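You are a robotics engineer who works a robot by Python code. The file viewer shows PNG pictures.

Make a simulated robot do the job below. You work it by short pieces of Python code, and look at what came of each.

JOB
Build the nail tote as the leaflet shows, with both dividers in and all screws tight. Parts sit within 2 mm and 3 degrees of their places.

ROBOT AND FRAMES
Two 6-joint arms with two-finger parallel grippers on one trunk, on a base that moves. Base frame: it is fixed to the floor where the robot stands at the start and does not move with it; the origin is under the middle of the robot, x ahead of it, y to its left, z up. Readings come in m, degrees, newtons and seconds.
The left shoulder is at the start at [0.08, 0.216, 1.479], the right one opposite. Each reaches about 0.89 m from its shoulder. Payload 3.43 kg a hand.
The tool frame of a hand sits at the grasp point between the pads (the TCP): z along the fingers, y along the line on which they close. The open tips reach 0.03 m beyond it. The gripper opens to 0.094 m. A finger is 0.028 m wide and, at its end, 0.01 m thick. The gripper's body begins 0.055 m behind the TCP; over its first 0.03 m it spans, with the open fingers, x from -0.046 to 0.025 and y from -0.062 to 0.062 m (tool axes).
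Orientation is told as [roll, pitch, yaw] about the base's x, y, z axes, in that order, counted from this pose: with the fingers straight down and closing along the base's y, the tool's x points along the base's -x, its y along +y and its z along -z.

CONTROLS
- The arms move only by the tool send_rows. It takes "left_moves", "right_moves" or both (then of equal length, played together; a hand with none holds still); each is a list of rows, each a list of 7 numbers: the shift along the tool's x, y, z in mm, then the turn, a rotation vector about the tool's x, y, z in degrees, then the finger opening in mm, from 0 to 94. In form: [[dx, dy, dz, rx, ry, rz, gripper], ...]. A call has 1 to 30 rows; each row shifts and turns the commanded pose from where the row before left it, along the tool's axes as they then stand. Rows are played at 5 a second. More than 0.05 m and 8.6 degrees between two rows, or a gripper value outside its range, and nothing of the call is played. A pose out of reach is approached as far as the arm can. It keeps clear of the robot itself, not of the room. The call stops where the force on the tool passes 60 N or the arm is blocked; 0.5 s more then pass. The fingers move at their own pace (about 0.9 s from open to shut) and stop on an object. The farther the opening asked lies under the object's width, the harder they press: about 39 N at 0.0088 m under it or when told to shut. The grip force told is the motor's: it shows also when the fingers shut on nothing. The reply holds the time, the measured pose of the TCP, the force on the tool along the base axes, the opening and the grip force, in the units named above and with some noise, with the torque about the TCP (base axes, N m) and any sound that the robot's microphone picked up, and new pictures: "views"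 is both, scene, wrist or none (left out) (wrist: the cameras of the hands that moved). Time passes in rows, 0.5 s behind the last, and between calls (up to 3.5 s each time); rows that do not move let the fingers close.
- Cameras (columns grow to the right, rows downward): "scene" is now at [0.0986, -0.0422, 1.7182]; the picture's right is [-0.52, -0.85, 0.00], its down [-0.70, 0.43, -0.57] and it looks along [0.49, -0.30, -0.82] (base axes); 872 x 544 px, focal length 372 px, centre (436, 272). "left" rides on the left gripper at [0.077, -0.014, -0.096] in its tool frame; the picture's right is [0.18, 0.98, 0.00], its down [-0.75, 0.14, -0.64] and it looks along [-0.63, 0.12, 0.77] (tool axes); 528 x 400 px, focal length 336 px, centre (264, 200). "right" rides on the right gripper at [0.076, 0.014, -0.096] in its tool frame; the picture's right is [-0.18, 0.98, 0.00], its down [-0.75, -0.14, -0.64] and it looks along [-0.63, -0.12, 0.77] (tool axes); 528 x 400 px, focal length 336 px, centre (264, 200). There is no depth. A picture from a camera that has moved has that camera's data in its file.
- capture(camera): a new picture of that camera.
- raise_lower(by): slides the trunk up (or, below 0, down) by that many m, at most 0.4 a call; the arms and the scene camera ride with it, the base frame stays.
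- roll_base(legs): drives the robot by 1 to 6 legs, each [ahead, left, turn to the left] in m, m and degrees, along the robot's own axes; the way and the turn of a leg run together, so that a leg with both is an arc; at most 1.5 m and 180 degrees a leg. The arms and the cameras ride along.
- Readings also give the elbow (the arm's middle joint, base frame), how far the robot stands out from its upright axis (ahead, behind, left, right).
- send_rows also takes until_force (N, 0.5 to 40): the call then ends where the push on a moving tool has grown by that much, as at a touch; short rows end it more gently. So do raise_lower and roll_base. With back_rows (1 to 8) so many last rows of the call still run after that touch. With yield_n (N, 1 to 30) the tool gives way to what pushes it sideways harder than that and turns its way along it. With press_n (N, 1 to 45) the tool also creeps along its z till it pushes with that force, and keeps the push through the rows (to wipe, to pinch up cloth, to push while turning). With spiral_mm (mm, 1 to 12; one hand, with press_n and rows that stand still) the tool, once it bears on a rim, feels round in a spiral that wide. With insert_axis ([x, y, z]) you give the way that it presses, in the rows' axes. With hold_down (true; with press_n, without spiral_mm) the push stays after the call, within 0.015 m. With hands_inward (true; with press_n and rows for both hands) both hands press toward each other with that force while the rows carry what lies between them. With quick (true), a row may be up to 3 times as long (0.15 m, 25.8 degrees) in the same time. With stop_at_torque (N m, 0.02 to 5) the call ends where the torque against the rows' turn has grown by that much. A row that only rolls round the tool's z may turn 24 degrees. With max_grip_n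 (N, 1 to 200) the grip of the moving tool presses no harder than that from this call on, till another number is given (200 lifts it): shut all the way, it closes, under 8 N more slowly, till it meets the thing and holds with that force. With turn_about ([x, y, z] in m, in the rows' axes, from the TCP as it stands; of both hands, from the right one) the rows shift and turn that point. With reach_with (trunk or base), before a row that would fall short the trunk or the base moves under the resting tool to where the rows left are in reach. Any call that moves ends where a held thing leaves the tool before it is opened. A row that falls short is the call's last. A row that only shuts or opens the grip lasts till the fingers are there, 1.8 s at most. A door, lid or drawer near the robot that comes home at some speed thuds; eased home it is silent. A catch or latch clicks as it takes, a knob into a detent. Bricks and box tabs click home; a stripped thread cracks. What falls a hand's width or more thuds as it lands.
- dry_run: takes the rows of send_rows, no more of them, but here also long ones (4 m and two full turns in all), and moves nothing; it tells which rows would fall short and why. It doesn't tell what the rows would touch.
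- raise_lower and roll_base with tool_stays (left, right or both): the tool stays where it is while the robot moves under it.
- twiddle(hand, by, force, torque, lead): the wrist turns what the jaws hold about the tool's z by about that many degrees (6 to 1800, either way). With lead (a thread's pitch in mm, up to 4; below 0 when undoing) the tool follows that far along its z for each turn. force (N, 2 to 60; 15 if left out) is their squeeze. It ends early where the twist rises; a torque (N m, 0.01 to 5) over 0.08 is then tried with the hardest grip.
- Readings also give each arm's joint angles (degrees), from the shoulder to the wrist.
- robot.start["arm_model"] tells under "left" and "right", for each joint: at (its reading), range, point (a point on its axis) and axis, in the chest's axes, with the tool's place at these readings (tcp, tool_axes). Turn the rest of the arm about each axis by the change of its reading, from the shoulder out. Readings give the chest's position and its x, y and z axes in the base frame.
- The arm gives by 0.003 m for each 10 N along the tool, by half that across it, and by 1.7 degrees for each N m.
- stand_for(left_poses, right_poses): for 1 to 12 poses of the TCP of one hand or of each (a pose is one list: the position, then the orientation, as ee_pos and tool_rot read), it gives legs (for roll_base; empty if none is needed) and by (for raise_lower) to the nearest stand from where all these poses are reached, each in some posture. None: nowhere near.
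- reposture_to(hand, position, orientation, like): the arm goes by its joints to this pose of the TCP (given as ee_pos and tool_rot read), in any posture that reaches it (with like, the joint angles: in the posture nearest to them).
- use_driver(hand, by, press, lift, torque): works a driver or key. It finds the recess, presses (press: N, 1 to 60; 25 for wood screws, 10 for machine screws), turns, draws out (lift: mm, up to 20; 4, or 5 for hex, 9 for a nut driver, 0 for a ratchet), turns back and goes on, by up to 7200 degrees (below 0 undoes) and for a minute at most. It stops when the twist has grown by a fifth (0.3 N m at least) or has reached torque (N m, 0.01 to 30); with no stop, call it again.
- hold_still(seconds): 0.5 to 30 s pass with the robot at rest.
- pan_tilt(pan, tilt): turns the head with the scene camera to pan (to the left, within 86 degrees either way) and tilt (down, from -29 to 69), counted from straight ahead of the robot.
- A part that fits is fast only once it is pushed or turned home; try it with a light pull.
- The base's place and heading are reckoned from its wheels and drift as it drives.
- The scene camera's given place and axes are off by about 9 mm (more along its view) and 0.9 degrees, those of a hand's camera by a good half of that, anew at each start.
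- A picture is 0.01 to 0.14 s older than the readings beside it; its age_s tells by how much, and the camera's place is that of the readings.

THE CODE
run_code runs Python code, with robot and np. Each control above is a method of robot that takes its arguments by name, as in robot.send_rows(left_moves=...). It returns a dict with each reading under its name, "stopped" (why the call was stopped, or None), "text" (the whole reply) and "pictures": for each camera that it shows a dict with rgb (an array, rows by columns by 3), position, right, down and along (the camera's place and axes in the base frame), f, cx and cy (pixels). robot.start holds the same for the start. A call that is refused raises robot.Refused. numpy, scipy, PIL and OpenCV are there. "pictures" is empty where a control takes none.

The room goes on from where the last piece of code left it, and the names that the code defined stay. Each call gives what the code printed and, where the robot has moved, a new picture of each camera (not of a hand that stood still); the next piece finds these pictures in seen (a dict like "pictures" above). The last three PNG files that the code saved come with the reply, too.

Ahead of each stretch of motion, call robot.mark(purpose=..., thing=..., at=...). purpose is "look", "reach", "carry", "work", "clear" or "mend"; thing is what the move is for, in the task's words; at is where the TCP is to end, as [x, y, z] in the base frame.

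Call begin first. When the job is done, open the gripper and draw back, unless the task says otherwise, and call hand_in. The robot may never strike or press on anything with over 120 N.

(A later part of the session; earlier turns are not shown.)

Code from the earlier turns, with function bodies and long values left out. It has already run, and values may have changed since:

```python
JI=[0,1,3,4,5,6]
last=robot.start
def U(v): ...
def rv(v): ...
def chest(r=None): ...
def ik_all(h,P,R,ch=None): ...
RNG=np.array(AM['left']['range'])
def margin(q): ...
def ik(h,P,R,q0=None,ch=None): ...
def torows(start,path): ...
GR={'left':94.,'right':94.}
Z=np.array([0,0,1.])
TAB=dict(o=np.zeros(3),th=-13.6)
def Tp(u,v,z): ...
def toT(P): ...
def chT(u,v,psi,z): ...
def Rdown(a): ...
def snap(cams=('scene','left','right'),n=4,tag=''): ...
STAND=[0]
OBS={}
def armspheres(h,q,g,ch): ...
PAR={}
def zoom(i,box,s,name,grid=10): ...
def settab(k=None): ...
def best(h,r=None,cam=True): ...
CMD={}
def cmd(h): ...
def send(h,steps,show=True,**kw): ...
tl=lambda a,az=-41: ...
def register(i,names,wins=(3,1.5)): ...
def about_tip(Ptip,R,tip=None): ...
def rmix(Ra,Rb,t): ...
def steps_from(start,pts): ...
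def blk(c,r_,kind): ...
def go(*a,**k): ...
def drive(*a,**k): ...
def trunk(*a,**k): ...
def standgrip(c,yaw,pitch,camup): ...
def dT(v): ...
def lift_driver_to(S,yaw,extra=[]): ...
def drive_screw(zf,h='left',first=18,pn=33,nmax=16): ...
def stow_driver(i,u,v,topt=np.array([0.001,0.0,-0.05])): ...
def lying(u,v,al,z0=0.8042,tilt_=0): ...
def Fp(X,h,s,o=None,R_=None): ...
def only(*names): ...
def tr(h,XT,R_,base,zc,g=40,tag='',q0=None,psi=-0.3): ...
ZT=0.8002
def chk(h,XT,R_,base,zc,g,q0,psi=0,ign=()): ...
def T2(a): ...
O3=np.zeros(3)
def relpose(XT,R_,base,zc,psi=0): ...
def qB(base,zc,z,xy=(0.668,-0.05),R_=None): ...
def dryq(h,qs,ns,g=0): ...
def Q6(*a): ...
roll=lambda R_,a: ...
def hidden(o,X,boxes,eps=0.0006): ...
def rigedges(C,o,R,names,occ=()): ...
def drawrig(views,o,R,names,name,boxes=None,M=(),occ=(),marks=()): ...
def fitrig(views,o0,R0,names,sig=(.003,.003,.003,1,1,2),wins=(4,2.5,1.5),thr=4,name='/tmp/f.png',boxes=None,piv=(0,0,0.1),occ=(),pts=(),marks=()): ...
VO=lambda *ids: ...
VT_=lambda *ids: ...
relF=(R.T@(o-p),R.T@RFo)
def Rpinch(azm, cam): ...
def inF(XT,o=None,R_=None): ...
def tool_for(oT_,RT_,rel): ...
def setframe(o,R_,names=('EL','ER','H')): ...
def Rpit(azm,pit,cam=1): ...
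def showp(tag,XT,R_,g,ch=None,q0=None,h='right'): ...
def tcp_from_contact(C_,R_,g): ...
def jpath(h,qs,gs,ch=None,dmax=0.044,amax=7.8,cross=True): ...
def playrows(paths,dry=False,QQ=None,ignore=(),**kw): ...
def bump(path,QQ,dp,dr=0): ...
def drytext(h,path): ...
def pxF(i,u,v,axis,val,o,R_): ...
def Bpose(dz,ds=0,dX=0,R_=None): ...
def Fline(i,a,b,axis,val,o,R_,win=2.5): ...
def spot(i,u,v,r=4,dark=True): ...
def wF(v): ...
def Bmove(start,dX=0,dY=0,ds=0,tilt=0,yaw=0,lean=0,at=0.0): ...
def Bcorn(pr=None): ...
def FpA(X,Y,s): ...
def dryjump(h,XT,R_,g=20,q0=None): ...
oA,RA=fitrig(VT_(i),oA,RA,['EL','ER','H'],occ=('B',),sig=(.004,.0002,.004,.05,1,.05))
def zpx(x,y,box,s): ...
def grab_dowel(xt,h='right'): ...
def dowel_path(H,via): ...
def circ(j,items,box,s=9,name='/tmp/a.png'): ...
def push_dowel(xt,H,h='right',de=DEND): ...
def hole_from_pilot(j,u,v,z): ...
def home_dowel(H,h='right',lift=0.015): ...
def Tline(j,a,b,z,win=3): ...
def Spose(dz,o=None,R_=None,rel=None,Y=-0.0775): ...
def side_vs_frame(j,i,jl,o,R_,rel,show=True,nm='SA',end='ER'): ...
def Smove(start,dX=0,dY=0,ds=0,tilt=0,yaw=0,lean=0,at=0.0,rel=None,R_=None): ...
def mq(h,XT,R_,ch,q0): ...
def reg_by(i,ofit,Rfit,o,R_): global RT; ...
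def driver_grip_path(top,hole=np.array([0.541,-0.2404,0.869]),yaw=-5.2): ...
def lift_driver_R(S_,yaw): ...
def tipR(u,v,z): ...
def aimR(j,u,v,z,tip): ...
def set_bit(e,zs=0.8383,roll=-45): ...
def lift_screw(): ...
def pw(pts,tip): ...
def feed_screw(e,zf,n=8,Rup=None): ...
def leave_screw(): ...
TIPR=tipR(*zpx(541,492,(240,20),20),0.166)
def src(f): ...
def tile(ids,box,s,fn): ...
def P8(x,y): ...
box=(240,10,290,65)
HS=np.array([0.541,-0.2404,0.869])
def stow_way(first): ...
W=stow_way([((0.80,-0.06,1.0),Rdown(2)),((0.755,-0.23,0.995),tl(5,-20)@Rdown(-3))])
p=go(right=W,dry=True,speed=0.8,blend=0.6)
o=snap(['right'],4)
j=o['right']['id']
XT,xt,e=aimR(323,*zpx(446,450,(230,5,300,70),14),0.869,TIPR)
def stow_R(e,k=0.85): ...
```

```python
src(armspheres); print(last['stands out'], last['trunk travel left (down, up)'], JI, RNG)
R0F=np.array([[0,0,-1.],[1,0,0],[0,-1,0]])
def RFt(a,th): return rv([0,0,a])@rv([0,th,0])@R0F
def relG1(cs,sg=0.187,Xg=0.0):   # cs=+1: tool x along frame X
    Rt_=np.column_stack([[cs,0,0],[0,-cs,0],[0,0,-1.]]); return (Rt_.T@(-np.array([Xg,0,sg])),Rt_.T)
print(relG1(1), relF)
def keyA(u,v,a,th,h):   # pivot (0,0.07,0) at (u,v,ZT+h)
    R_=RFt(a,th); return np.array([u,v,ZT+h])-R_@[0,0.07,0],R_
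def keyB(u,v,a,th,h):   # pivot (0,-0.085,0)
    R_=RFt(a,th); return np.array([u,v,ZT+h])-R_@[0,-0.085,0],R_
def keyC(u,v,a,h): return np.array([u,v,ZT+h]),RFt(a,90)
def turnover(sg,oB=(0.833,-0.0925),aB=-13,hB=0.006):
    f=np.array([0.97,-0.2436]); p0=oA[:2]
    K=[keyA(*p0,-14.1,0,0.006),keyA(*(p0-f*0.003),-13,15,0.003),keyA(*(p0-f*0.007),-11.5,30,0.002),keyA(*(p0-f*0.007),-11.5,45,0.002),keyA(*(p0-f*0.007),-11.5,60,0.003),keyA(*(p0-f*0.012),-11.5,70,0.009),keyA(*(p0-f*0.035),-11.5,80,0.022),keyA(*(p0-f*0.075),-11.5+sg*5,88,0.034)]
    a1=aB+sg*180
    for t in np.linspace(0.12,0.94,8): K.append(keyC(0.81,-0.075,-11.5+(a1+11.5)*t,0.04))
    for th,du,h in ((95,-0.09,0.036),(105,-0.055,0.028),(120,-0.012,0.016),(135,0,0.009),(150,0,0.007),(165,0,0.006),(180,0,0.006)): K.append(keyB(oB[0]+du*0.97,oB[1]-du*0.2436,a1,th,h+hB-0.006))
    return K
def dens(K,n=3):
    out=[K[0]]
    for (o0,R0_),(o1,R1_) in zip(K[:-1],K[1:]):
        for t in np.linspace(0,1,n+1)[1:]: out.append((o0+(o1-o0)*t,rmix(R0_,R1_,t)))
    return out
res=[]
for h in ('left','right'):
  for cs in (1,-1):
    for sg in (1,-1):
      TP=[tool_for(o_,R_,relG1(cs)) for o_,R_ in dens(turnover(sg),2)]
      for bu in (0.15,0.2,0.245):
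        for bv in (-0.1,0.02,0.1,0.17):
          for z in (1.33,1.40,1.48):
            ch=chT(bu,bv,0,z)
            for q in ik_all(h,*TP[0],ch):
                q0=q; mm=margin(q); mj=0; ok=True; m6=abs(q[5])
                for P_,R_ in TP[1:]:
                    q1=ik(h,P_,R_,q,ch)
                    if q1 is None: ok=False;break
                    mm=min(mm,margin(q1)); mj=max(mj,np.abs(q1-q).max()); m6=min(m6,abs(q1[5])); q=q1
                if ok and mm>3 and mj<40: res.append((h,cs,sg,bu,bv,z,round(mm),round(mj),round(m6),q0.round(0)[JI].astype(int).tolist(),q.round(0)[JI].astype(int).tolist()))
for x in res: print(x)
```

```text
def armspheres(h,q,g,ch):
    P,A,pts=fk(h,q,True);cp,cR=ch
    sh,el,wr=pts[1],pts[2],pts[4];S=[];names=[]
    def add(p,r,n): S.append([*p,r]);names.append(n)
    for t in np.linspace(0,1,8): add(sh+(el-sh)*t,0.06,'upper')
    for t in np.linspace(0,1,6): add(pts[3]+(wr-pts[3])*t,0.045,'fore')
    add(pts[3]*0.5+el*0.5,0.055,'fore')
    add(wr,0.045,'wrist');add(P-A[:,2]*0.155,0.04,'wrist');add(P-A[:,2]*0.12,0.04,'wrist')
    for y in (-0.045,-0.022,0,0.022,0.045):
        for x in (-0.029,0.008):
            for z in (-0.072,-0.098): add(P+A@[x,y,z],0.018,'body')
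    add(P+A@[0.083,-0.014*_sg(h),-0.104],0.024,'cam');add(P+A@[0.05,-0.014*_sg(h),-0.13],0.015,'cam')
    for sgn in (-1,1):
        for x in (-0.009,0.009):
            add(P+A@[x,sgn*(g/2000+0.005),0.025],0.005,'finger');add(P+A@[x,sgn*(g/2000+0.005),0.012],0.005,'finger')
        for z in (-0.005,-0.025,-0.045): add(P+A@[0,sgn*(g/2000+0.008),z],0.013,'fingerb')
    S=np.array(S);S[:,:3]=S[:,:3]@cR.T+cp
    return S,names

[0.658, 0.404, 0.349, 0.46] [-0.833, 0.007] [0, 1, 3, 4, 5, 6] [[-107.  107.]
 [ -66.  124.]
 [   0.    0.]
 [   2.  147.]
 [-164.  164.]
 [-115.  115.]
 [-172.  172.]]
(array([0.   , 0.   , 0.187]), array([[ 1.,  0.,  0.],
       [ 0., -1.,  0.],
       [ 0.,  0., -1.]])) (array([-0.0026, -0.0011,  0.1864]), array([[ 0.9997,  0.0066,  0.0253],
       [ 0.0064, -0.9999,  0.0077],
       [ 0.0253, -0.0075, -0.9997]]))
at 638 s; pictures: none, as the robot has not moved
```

```python
def trace(h,cs,sg,bu,bv,z,psi=0,K=None,verbose=True,n=1,rel=None):
    K=K or turnover(sg); rel=rel or relG1(cs)
    TP=[tool_for(o_,R_,rel) for o_,R_ in dens(K,n)]; ch=chT(bu,bv,psi,z); outs=[]
    for q in ik_all(h,*TP[0],ch):
        qs=[q]
        for P_,R_ in TP[1:]:
            q1=ik(h,P_,R_,q,ch)
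            if q1 is None: qs.append(None); continue
            qs.append(q1); q=q1
        outs.append(qs)
        if verbose:
            print('---',h,cs,sg,bu,bv,z)
            for x in qs: print(None if x is None else x.round(0)[JI].astype(int).tolist())
    return outs
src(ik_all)
o_=trace('left',1,1,0.245,0.02,1.45); o_=trace('left',1,-1,0.245,0.02,1.45)
```

```text
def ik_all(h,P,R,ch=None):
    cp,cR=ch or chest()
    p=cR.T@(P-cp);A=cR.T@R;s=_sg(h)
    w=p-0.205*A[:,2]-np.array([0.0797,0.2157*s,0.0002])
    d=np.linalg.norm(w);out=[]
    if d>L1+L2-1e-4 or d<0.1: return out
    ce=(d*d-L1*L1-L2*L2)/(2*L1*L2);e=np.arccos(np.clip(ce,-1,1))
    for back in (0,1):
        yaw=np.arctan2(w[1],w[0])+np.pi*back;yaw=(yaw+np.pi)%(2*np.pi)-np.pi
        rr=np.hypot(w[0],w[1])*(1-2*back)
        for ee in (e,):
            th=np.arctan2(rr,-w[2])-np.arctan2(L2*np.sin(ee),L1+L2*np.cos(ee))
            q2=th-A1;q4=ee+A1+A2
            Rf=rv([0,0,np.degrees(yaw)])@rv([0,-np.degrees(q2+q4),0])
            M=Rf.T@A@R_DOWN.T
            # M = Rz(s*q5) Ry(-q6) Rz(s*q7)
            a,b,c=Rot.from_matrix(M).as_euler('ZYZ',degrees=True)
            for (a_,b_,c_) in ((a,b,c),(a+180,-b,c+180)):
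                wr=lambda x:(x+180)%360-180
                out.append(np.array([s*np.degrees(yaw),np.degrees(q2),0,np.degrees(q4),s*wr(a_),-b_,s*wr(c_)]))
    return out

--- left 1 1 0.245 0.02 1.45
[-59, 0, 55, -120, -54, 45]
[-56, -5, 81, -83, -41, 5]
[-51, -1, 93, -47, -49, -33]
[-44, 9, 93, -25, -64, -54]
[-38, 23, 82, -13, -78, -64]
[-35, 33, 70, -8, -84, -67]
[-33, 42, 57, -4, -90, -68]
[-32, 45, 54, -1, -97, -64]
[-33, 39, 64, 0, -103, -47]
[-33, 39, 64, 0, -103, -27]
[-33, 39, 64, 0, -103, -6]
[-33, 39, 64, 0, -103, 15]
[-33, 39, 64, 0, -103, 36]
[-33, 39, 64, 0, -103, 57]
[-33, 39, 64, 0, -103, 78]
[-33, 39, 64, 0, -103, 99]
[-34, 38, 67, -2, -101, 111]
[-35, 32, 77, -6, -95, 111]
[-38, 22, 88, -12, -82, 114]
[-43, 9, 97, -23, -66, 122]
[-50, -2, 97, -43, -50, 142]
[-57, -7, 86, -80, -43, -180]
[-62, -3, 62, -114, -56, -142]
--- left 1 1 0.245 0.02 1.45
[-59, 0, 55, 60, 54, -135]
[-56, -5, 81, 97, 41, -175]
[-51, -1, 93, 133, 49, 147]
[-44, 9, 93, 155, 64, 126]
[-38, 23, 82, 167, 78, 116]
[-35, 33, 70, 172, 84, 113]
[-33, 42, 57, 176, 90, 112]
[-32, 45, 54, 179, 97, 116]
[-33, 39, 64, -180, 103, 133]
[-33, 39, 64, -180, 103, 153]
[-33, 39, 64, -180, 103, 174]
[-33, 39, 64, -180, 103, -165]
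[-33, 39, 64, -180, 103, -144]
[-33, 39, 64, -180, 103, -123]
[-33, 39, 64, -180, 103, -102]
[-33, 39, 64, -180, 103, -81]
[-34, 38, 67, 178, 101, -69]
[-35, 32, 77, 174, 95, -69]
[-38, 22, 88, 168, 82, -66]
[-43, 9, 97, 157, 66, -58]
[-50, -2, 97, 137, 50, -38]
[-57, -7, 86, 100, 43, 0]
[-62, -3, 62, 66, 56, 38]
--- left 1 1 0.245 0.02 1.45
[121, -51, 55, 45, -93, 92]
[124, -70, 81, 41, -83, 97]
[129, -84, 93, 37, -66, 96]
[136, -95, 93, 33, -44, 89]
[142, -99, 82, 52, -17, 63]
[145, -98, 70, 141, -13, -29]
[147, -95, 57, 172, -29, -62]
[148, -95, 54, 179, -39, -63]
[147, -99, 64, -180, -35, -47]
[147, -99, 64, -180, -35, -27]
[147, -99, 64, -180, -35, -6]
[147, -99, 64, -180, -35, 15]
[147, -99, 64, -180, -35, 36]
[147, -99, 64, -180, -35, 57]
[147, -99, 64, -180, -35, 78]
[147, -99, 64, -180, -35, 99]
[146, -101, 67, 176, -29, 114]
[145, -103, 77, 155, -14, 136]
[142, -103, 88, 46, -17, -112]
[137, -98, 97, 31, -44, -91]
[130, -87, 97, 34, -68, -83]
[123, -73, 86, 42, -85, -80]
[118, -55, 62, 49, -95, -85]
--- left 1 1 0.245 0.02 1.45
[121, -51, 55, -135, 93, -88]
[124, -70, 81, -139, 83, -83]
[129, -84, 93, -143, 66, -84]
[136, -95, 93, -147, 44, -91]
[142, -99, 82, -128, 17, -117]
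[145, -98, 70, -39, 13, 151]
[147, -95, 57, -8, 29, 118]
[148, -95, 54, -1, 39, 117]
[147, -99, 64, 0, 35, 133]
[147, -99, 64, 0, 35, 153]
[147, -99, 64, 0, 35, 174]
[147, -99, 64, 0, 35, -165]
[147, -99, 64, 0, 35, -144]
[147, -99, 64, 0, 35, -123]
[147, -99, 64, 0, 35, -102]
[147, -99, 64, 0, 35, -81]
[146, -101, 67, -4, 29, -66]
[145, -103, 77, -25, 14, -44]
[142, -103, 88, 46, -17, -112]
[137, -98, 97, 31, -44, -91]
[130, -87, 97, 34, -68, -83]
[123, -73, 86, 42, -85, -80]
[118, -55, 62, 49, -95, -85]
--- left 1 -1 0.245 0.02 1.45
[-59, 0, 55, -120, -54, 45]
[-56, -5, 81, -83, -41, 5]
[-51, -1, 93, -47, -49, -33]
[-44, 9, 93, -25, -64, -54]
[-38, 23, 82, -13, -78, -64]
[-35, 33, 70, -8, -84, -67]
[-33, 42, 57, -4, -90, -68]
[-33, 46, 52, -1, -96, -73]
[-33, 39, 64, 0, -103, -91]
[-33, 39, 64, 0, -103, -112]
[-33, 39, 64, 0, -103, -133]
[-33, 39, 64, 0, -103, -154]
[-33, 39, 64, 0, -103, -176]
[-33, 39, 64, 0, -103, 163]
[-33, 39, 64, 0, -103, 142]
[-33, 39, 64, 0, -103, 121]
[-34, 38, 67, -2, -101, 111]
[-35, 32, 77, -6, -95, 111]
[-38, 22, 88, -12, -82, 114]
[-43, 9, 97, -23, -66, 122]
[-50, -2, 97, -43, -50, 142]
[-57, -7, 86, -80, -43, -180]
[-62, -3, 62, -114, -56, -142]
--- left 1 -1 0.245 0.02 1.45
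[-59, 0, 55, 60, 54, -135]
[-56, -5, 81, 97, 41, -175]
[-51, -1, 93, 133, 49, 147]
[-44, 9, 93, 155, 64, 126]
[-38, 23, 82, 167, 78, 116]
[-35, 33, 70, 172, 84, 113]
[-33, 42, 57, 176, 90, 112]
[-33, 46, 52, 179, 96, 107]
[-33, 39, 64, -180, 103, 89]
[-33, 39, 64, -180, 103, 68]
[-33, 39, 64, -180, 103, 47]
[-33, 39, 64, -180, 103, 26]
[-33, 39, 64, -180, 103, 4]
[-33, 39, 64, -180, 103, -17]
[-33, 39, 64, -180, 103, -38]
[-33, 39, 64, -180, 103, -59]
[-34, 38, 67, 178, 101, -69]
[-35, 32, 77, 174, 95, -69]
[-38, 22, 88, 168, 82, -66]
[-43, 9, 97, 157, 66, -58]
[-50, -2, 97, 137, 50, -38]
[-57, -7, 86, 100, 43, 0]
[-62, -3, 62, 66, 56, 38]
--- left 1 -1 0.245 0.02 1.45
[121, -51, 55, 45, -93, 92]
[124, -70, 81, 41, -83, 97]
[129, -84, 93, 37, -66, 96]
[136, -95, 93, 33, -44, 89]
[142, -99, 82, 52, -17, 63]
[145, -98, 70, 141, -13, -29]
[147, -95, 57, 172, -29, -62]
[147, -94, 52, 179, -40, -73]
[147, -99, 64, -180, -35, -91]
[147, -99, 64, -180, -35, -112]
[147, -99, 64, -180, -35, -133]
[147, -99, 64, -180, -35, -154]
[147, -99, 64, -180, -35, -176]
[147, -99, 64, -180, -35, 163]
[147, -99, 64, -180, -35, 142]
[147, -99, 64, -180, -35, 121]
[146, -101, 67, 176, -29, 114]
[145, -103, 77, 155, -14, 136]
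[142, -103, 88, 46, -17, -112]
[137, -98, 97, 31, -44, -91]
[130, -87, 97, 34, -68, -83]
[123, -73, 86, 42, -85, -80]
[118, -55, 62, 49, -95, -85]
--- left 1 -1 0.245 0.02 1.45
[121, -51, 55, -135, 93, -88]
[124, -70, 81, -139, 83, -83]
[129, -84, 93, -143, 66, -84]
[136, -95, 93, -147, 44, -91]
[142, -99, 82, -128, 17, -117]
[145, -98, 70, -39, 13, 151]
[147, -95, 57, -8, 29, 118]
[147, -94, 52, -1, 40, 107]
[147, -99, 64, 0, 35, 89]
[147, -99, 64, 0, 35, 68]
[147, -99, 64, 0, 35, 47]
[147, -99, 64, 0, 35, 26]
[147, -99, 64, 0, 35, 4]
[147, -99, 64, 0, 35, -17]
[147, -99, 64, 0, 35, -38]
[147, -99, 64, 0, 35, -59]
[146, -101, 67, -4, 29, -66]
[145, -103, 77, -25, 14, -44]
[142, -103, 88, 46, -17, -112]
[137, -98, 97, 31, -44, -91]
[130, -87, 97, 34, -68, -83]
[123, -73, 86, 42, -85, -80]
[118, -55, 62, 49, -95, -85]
at 638 s; pictures: none, as the robot has not moved
```

```python
def emu(h,poses,chv,g=50):
    """dry-run poses given for a virtual chest chv from where the robot stands now"""
    cp,cR=chest(); vp,vR=chv; path=[(cp+cR@vR.T@(P_-vp),cR@vR.T@R_,g) for P_,R_ in poses]
    rows=torows(cmd(h)+(GR[h],),path); return robot.dry_run(**{h+'_moves':[list(map(float,x)) for x in rows[:30]]})['text']
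K=turnover(1)
up=[tool_for(o_,R_,relG1(1)) for o_,R_ in K[:8]]
pre=tool_for(*K[0],relG1(1,0.187+0.06))
for bu in (0.245,0.2):
  for z in (1.50,1.45,1.38):
    chv=chT(bu,0.02,0,z)
    print(bu,z,emu('left',up[::-1][1:]+[pre],chv)[:420])
    print('    ',[None if q is None else (q.round(0)[JI].astype(int).tolist()) for q in [ik('left',*x,np.array([-59,0,0,55,-120,-54,45]),chv) for x in (up[0],pre)]])
```

```text
0.245 1.5 left hand would fall short: row 7, 8 (row 7: the arm would meet the robot's body; short by 0.032 m and 10.0 degrees; no clear posture reaches the last pose from here; it does with the base -0.1 m ahead and 0.0 to the left and the trunk moved by -0.15; it does with the tool turned by [5.0, 9.0, -11.0] degrees about the base axes; with reach_with the robot looks for a place from which the rows are in reach)
     [[-59, 15, 18, -130, -67, 65], [-69, 4, 37, -118, -68, 55]]
0.245 1.45 left hand would fall short: row 8 (row 8: the arm would meet the robot's body; short by 0.051 m and 0.0 degrees; no clear posture reaches the last pose from here; it does with the base -0.071 m ahead and -0.071 to the left; it does with the tool turned by [0.0, 0.0, -15.0] degrees about the base axes; with reach_with the robot looks for a place from which the rows are in reach)
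     [[-59, 0, 55, -120, -54, 45], [-69, -6, 62, -112, -61, 40]]
0.245 1.38 left hand would fall short: row 8 (row 8: the arm would meet the robot's body; short by 0.035 m and 0.0 degrees; no clear posture reaches the last pose from here; it does with the base -0.1 m ahead and 0.0 to the left; it does with the tool turned by [-5.0, -9.0, -11.0] degrees about the base axes; with reach_with the robot looks for a place from which the rows are in reach)
     [[-59, -7, 78, -109, -48, 27], [-69, -13, 83, -104, -57, 24]]
0.2 1.5 left hand would fall short: row 1, 7, 8 (row 1: the arm is stretched; short by 0.006 m and 1.0 degrees; the last pose is in reach with the trunk moved by -0.05 m; with reach_with the robot looks for a place from which the rows are in reach)
     [None, [-59, 8, 31, -128, -64, 60]]
0.2 1.45 every row is in reach
     [[-51, 5, 49, -128, -50, 50], [-59, -3, 59, -119, -55, 44]]
0.2 1.38 every row is in reach
     [[-51, -3, 74, -114, -41, 30], [-59, -10, 81, -108, -48, 27]]
at 638 s; pictures: scene
```

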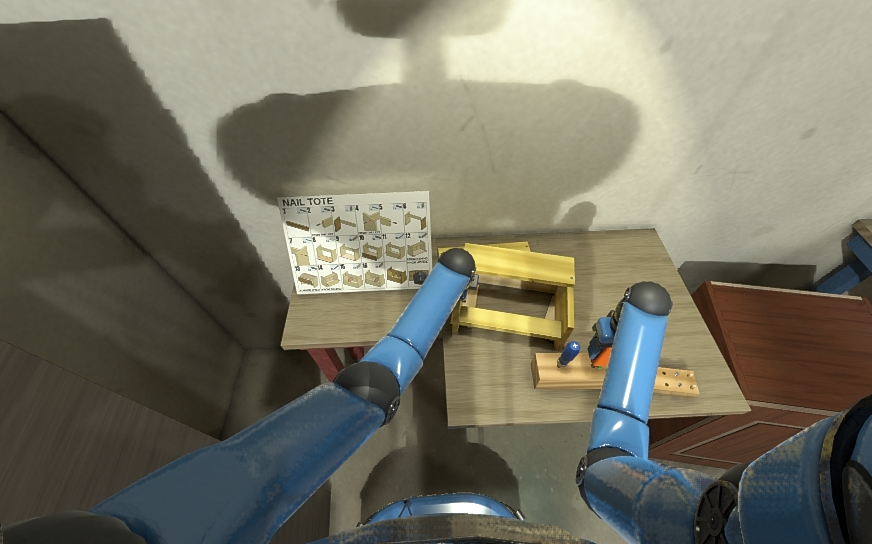

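```python
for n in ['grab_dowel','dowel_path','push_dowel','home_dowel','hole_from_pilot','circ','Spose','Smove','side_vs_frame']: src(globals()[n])
oB0=np.array([0.833,-0.0925]); aB=-13
def KA():
    f=np.array([0.97,-0.2436]); p0=oA[:2]
    K=[keyA(*p0,-14.1,0,0.006),keyA(*(p0-f*0.003),-13,15,0.003),keyA(*(p0-f*0.007),-11.5,30,0.002),keyA(*(p0-f*0.007),-11.5,45,0.002),keyA(*(p0-f*0.007),-11.5,60,0.003),keyA(*(p0-f*0.012),-11.5,70,0.009),keyA(*(p0-f*0.035),-11.5,80,0.022),keyA(*(p0-f*0.075),-9,88,0.034)]
    for t in np.linspace(0.12,1,8): K.append(keyC(0.81-0.035*t,-0.08,-11.5+(aB+180+11.5)*t,0.04))
    K.append(keyC(0.77,-0.078,aB+180,0.006)); return K
def KB():
    K=[keyC(0.77,-0.078,aB+180,0.006)]
    for th,du,h in ((97,-0.12,0.016),(108,-0.075,0.017),(120,-0.03,0.014),(135,0,0.009),(150,0,0.007),(165,0,0.006),(180,0,0.006)): K.append(keyB(oB0[0]+du*0.974,oB0[1]-du*0.225,aB+180,th,h))
    return K
oB_,RB_=KB()[-1]; FpB=lambda X,Y,s: oB_+RB_@np.array([X,Y,s])
print(FpB(0.1425,0.07,0.0345),FpB(-0.1425,0.07,0.0345))
def scan(h,poses,ch,q0):
    q=q0; mm=999; m4=999
    for P_,R_ in poses:
        q=ik(h,P_,R_,q,ch)
        if q is None: return None
        mm=min(mm,min(min(q[i]-RNG[i,0],RNG[i,1]-q[i]) for i in JI if i!=3)); m4=min(m4,q[3])
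    return int(mm),int(m4)
TA=[tool_for(o_,R_,relG1(1)) for o_,R_ in KA()]; TB=[tool_for(o_,R_,relG1(-1)) for o_,R_ in KB()]
qL0=np.array([-51,5,0,49,-128,-50,50.]); qR0=np.array([40,20,0,70,0,-100,0.])
for bu in (0.17,0.2):
  for bv in (-0.04,0.02,0.08):
    for z in (1.38,1.42,1.46):
        ch=chT(bu,bv,0,z)
        d1=[(Tp(*blk(5,r_,'dowel')[:2],zz),Rdown(76)) for r_ in (0,1) for zz in (0.86,0.92)]
        d2=[(Tp(*(FpB(X,0.07,0.0345)+[0,0,zz])),Rdown(76)) for X in (0.1425,-0.1425) for zz in (0.01,0.07)]
        print(bu,bv,z,'A',scan('left',TA,ch,qL0),'B',scan('left',TB[::-1],ch,qL0),'pick',scan('right',d1,ch,qR0),'holes',scan('right',d2,ch,qR0))
```

```text
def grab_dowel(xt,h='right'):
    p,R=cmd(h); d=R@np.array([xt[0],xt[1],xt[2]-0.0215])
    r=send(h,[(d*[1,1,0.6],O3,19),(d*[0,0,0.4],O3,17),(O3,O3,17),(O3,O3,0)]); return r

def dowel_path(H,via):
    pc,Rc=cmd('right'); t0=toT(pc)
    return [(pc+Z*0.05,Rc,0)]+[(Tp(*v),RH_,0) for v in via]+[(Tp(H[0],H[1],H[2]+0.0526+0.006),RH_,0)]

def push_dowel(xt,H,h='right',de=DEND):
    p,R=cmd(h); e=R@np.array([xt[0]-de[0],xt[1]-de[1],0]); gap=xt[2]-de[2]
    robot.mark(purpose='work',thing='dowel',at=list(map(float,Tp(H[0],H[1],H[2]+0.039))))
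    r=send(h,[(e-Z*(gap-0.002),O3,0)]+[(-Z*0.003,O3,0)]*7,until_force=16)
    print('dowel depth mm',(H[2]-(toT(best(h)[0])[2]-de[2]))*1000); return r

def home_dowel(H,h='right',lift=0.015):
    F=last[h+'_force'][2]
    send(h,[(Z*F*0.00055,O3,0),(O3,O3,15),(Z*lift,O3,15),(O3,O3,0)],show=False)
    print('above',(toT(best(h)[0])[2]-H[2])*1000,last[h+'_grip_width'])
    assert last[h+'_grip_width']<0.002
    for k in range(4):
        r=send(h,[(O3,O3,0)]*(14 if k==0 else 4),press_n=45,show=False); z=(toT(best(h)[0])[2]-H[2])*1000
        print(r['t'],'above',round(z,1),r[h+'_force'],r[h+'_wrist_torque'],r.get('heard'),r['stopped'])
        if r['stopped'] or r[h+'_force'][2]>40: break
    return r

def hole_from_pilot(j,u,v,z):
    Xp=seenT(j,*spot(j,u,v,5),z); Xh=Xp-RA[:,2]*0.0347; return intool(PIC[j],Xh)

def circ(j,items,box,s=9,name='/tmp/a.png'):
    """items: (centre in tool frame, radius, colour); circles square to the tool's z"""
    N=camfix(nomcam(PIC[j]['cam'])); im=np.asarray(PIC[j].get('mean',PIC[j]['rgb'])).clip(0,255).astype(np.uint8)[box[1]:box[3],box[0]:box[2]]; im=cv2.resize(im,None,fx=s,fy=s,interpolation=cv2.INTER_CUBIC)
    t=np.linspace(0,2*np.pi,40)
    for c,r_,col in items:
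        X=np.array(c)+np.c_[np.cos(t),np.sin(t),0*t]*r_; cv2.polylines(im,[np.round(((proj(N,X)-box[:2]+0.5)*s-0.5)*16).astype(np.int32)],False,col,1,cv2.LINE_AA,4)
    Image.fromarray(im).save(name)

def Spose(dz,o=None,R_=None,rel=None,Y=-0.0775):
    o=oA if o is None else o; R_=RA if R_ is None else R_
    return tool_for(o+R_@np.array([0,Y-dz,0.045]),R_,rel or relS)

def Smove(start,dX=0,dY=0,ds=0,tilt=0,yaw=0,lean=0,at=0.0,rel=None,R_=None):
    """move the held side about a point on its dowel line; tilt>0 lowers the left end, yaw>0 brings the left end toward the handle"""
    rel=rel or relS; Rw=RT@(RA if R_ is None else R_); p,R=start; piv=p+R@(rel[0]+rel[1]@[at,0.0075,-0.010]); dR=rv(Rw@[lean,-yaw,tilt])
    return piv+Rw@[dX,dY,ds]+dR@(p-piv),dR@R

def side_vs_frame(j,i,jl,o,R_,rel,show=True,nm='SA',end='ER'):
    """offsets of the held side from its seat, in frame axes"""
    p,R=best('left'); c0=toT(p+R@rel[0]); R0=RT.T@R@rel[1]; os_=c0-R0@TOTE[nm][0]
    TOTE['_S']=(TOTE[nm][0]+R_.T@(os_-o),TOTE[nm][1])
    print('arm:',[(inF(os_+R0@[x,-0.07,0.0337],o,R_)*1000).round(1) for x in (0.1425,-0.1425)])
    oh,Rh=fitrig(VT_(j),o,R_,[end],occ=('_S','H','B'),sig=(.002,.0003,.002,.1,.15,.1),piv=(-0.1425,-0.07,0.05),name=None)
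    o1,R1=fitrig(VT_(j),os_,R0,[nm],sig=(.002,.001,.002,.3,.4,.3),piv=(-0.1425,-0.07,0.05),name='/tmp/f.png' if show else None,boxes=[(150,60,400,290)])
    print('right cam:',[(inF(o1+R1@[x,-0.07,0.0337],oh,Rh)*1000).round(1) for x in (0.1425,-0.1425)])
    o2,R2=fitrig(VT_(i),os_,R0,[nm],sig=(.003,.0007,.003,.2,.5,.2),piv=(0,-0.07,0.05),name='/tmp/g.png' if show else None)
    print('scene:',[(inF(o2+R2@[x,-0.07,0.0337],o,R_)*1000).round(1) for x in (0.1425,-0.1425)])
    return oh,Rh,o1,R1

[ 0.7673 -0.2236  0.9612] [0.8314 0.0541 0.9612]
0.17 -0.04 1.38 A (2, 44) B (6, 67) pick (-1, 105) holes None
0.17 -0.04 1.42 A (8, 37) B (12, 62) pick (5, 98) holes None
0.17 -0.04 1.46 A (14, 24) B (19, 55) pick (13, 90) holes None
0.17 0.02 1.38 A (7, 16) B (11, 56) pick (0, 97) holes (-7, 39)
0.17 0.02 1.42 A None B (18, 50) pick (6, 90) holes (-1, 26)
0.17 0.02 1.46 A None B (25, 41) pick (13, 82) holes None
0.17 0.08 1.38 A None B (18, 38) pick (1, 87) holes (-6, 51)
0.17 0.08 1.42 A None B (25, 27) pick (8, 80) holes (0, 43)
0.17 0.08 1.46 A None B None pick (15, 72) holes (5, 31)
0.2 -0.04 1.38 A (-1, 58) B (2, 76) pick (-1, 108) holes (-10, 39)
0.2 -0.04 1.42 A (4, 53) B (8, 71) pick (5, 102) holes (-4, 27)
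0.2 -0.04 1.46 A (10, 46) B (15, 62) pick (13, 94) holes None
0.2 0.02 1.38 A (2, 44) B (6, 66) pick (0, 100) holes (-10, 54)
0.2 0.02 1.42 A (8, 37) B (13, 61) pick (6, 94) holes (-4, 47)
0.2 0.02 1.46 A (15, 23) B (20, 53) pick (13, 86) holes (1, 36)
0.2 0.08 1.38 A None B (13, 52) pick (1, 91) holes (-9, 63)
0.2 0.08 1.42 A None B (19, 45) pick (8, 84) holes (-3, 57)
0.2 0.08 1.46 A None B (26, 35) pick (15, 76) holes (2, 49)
at 638 s; pictures: none, as the robot has not moved
```

```python
BU,BV,BZ=0.205,0.02,1.465
c0=toT(chest()[0]); dB=np.array([BU,BV,BZ])-c0; print(c0,dB)
pR=toT(best('right')[0]); pL,RL=best('left'); pL=toT(pL)
RLp=Rpit(-14,35,1)
print(RLp.round(2), Rpit(-14,0,1).round(2), tool_for(oA,RA,relG1(1))[1].round(2))
LP=np.array([0.605,-0.02,0.945])   # where the left hand is to stand after the drive
RP=np.array([0.50,-0.49,0.955])
WR=[(Tp(pR[0],pR[1],pR[2]+0.045),Rdown(-5),64),(Tp(pR[0]-0.008,pR[1]+0.004,1.068),tl(8,-28)@Rdown(-5),64),(Tp(0.46,-0.29,1.07),tl(6,-40)@Rdown(25),40),(Tp(*(RP-dB)),Rdown(76),20)]
WL=[(Tp(*pL)+Z*0.025-RL[:,2]*0.02,RL,0),(Tp(0.65,0.115,1.03),rmix(RL,RLp,0.35),20),(Tp(*(LP-dB)),RLp,50)]
OBS['orange']=([0.544,-0.2415,0.95],[0.022,0.022,0.076],-5)
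print(last['left_joint angles'])
GR['right']=64
p=go(left=WL,right=WR,dry=True)
GR['right']=0
ch=chT(BU,BV,0,BZ)
showp('L',LP,RLp,50,ch,qL0,'left'); showp('R',RP,Rdown(76),20,ch,qR0,'right')
```

```text
[0.0974 0.164  1.5013] [ 0.1076 -0.144  -0.0363]
[[ 0.46  0.51  0.73]
 [ 0.89 -0.27 -0.38]
 [ 0.    0.82 -0.57]] [[ 0.46 -0.    0.89]
 [ 0.89  0.   -0.46]
 [ 0.    1.    0.  ]] [[ 0.46  0.    0.89]
 [ 0.89  0.   -0.46]
 [-0.    1.    0.  ]]
[-31.0, 35.4, 0.0, 50.0, -7.0, -64.0, -71.6]
left rows 15 min margin 40.5 max step 8.5 end [-54. -14.   0. 103. -43. -50. -34.]
right rows 15 min margin 0.3 max step 9.7 end [  55.    2.    0.  105.   -0. -107. -130.]
  near: {'f_EL': (0.011, 'finger', 0)}
  near: {'blue': (0.016, 'fingerb', 0), 'orange': (0.005, 'fingerb', 0)}
every row is in reach
L (array([-54., -14., 103., -43., -50., -34.]), 44, {})
R (array([  54.,    2.,  105.,   -0., -107., -130.]), 8, {})
at 638 s; pictures: scene
```

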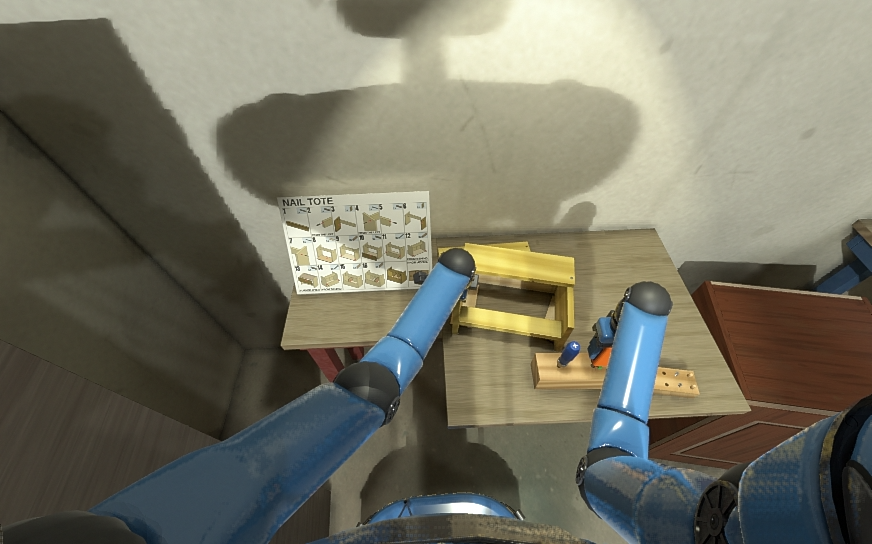

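```python
WR=[(Tp(pR[0],pR[1],pR[2]+0.045),Rdown(-5),64),(Tp(pR[0]-0.009,pR[1]+0.004,1.068),tl(10,-28)@Rdown(-5),64),(Tp(0.46,-0.29,1.066),tl(10,-40)@Rdown(22),40),(Tp(*(RP-dB)),Rdown(76),20)]
robot.mark(purpose='clear',thing='electric screwdriver',at=list(map(float,WR[-1][0])))
r=send('right',[(O3,O3,64)],show=False); print(r['right_grip_width'])
r=go(left=WL,right=WR,speed=0.8,blend=0.45); CMD.pop('left',None)
robot.mark(purpose='reach',thing='handle',at=list(map(float,Tp(*LP))))
r=drive(BU,BV,0); r=trunk(BZ-toT(chest()[0])[2])
o=snap(['scene','left','right'],4)
```

```text
0.064
left rows 16 min margin 40.5 max step 7.8 end [-54. -14.   0. 103. -43. -50. -34.]
right rows 16 min margin 4.7 max step 9.5 end [  55.    2.    0.  105.   -0. -107. -130.]
  near: {'f_EL': (0.01, 'finger', 0)}
  near: {'blue': (0.016, 'fingerb', 0), 'orange': (0.005, 'fingerb', 0)}
t 643.3 stopped: None
  left [0.5127, 0.0145, 0.9765] [54.3, 0.0, -117.5] F [-0.2, -0.7, 0.0]  T [0.02, -0.04, 0.0] w 0.0499 gf 0.1
  right [0.3013, -0.4215, 0.9933] [0.4, -0.2, 62.4] F [0.5, 0.5, 0.0]  T [-0.03, -0.01, 0.0] w 0.02 gf 0.0
  > stops so far: 2, the hardest at 89 N
   left T [0.4968 0.1254 0.9758] err mm [-0.3  1.5 -5.5] deg 0.73
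   right T [ 0.3938 -0.3478  0.9922] err mm [ 0.9 -2.1  0.9] deg 0.44
t 645.4 stopped: None
  left [0.5833, -0.1545, 0.9766] [54.3, -0.1, -117.9] F [0.6, -0.5, 0.4]  T [0.04, -0.01, 0.03] w 0.0499 gf 0.0
  right [0.3694, -0.5892, 0.9903] [0.4, -0.3, 61.6] F [-0.1, 0.5, 0.6]  T [0.02, 0.03, 0.02] w 0.02 gf 0.2
  > stops so far: 2, the hardest at 89 N
base [0.2087 0.0197 1.5011] -0.15500338939188296
t 646.4 stopped: None
  left [0.5825, -0.1527, 0.9395] [54.4, -0.2, -117.9] F [0.1, 0.9, -0.3]  T [-0.02, -0.01, -0.06] w 0.0499 gf 0.0
  right [0.369, -0.5874, 0.9563] [0.3, -0.2, 61.8] F [-1.1, -0.6, 0.6]  T [0.01, 0.02, 0.06] w 0.02 gf 0.1
  > stops so far: 2, the hardest at 89 N
chest [0.2059 0.0228 1.4656]
pics {'scene': 324, 'left': 325, 'right': 326}
at 646 s; pictures: scene, right, left
```

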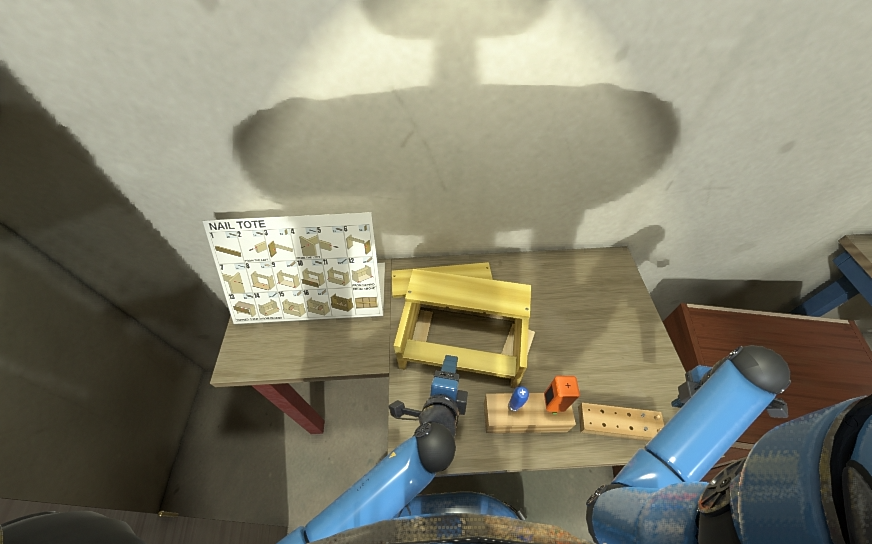

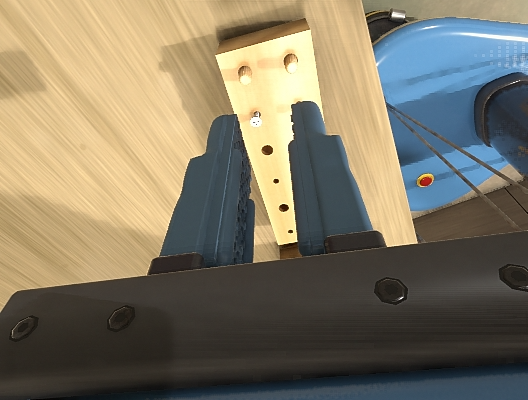

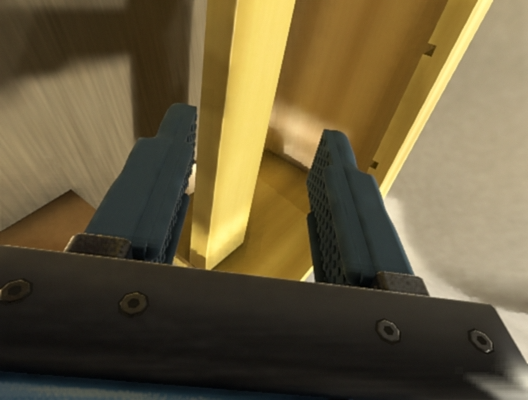

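```python
k='st%d'%STAND[0]; print(PAR[k])
NM=['EL','ER','H','B','SA']
of,Rf=fitrig(VT_(324),oA,RA,NM,sig=(.008,.0007,.008,.1,1.0,.1),wins=(7,4,2.5,1.5),name='/tmp/f.png',boxes=[(370,240,600,420)])
reg_by(324,of,Rf,oA,RA)
x0=PAR[k].copy()
register(324,['S2']); print(x0,PAR[k],toT(chest()[0])); RT=rv([0,0,TAB['th']])
of,Rf=fitrig(VT_(324),oA,RA,NM,sig=(.008,.0007,.008,.1,1.0,.1),wins=(4,2.5,1.5),name=None)
of2,Rf2=fitrig(VT_(325),oA,RA,NM,sig=(.004,.003,.004,.5,.7,.5),wins=(8,4,2.5,1.5),name='/tmp/g.png')
```

```text
[ 0.0014 -0.0084 -0.055 ]
edges [21] rms 0.56 shift mm/deg [-1.17 -0.11 -1.01 -0.06  0.07  0.  ] +- [0.21 0.56 0.37 0.1  0.14 0.09]
st15 [ 0.0014 -0.0084 -0.055 ] -> [ 0.0006 -0.008   0.0162] res 0.18
rms 0.27
st15 [ 0.0033 -0.0064 -0.1528] +- [0.0006 0.0047 0.281 ]
[ 0.0006 -0.008   0.0162] [ 0.0033 -0.0064 -0.1528] [0.2078 0.0245 1.4656]
edges [21] rms 0.57 shift mm/deg [-0.01 -0.1  -2.54 -0.06  0.17  0.  ] +- [0.21 0.56 0.37 0.1  0.14 0.09]
edges [10] rms 0.68 shift mm/deg [-3.54  1.39 -4.54 -0.71  0.19 -0.03] +- [0.79 0.12 0.31 0.09 0.19 0.11]
at 646 s; pictures: f.png, g.png
```

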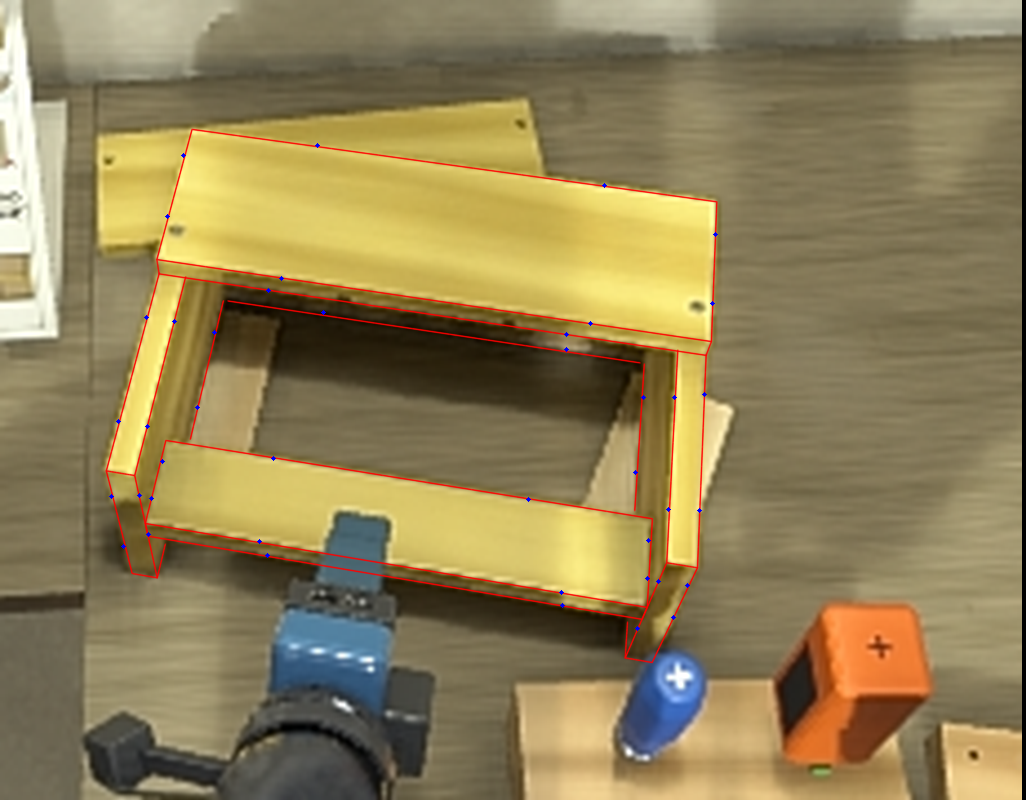

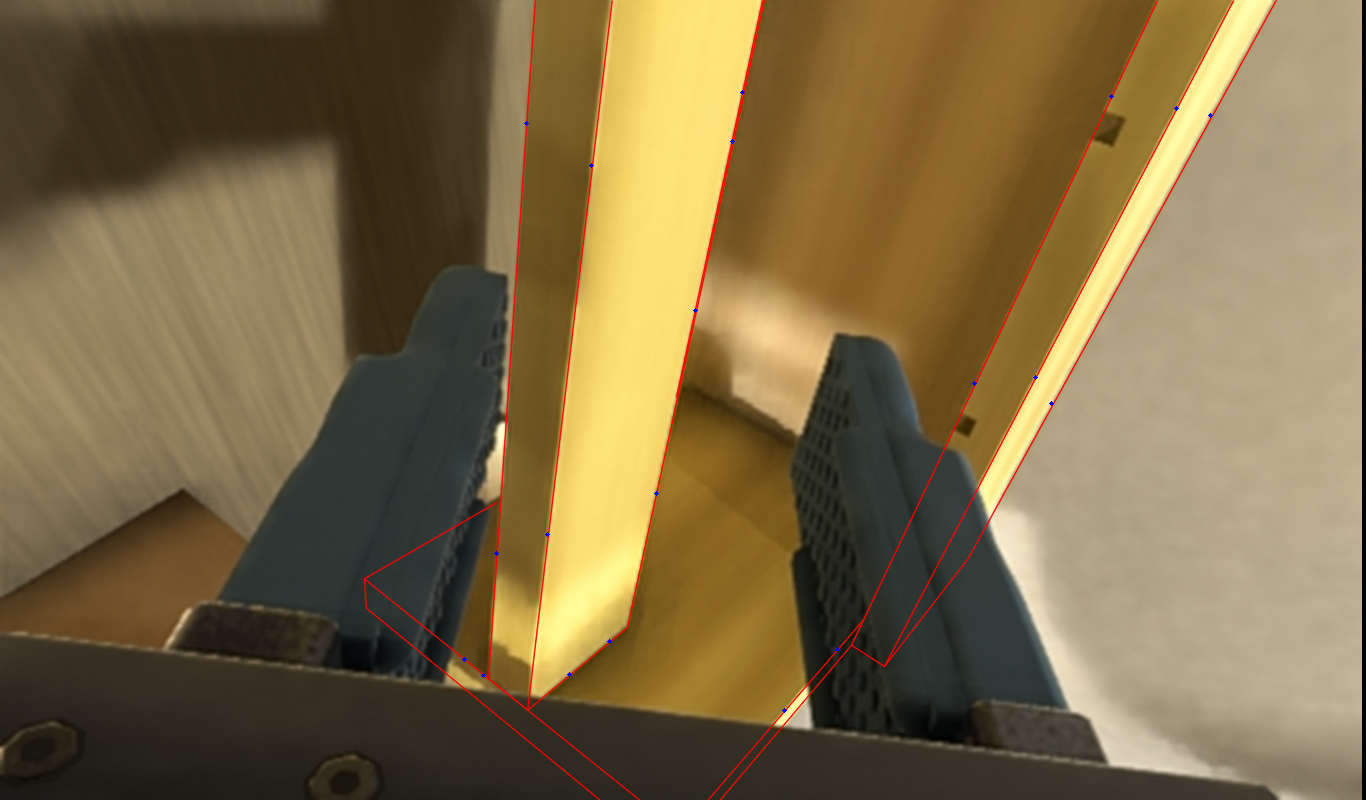

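```python
PAR[k]=x0.copy(); settab(); RT=rv([0,0,TAB['th']]); print(toT(chest()[0]))
def G1pose(o_,R_,s_,cs=1,Y=0,pit=0,Xg=0):
    P_,Rt_=tool_for(o_,R_,relG1(cs,s_,Xg)); ax=U(np.cross(Z,Rt_[:,2])); return P_+RT@R_[:,1]*Y, rv(ax*pit)@Rt_
W=[G1pose(oA,RA,0.252,Y=-0.028,pit=16)+(50,),G1pose(oA,RA,0.238,Y=-0.003,pit=2)+(50,),G1pose(oA,RA,0.187)+(46,)]
p=go(left=W,dry=True,speed=0.7,blend=0.5)
for P_,R_,g in p['left']:
    print([(inF(toT(P_+R_@[0,sg*g/2000,0.03]),oA,RA)*1000).round(0).tolist() for sg in (1,-1)])
```

```text
[0.2051 0.0235 1.4656]
left rows 9 min margin 34.4 max step 12.8 end [ -53.    8.    0.   41. -130.  -54.   54.]
  near: {'f_H': (0.009, 'fingerb', 7), 'table': (0.013, 'body', 8), 'dblock': (0.025, 'body', 8)}
every row is in reach
[[13.0, -63.0, 219.0], [13.0, -21.0, 246.0]]
[[9.0, -58.0, 218.0], [9.0, -13.0, 241.0]]
[[5.0, -52.0, 217.0], [5.0, -6.0, 236.0]]
[[2.0, -46.0, 216.0], [2.0, 2.0, 231.0]]
[[0.0, -40.0, 214.0], [0.0, 9.0, 225.0]]
[[0.0, -34.0, 210.0], [0.0, 16.0, 217.0]]
[[0.0, -27.0, 199.0], [0.0, 22.0, 201.0]]
[[0.0, -24.0, 170.0], [0.0, 23.0, 171.0]]
[[0.0, -23.0, 157.0], [0.0, 23.0, 157.0]]
at 646 s; pictures: scene
```

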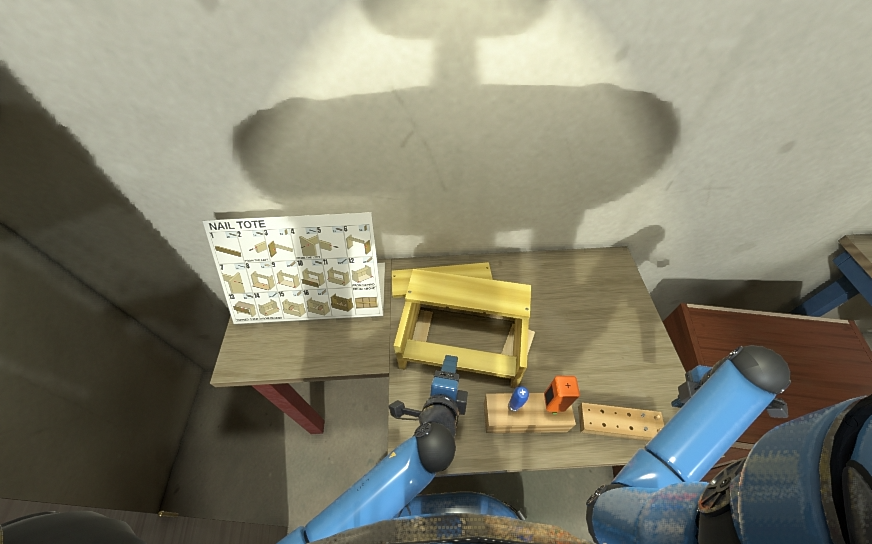

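```python
robot.mark(purpose='reach',thing='handle',at=list(map(float,W[-1][0])))
r=go(left=W,speed=0.7,blend=0.5,tail=1)
o=snap(['left'],4); j=o['left']['id']
of2,Rf2=fitrig(VT_(j),oA,RA,NM,sig=(.004,.003,.004,.5,.7,.5),wins=(8,4,2.5,1.5),name='/tmp/g.png')
p,R=best('left'); print(inF(toT(p),oA,RA)*1000, inF(toT(p),of2,Rf2)*1000, (Rf2.T@RT.T@R).round(3))
```

```text
left rows 9 min margin 34.4 max step 12.8 end [ -53.    8.    0.   41. -130.  -54.   54.]
  near: {'f_H': (0.009, 'fingerb', 7), 'table': (0.013, 'body', 8), 'dblock': (0.025, 'body', 8)}
t 648.8 stopped: None
  left [0.639, -0.2007, 0.8774] [89.8, -0.1, -117.8] F [-0.1, -0.2, -0.5]  T [0.01, 0.01, -0.02] w 0.046 gf 0.1
  right [0.3689, -0.5874, 0.9559] [0.3, -0.2, 61.7] F [-1.0, -1.1, -1.1]  T [-0.02, 0.02, 0.0] w 0.02 gf 0.2
  > stops so far: 2, the hardest at 89 N
   left T [ 0.6692 -0.0526  0.8776] err mm [ 0.6 -1.6  1.4] deg 0.22
pics {'left': 327}
edges [7] rms 1.06 shift mm/deg [-9.28  0.24 -0.57 -0.02 -0.11 -0.19] +- [0.61 0.08 0.25 0.04 0.27 0.07]
[ -1.1285  -1.4081 185.6928] [  8.3188  -1.6612 186.2476] [[ 1.     0.004 -0.004]
 [ 0.005 -1.     0.003]
 [-0.004 -0.003 -1.   ]]
at 649 s; pictures: scene, left, g.png
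```

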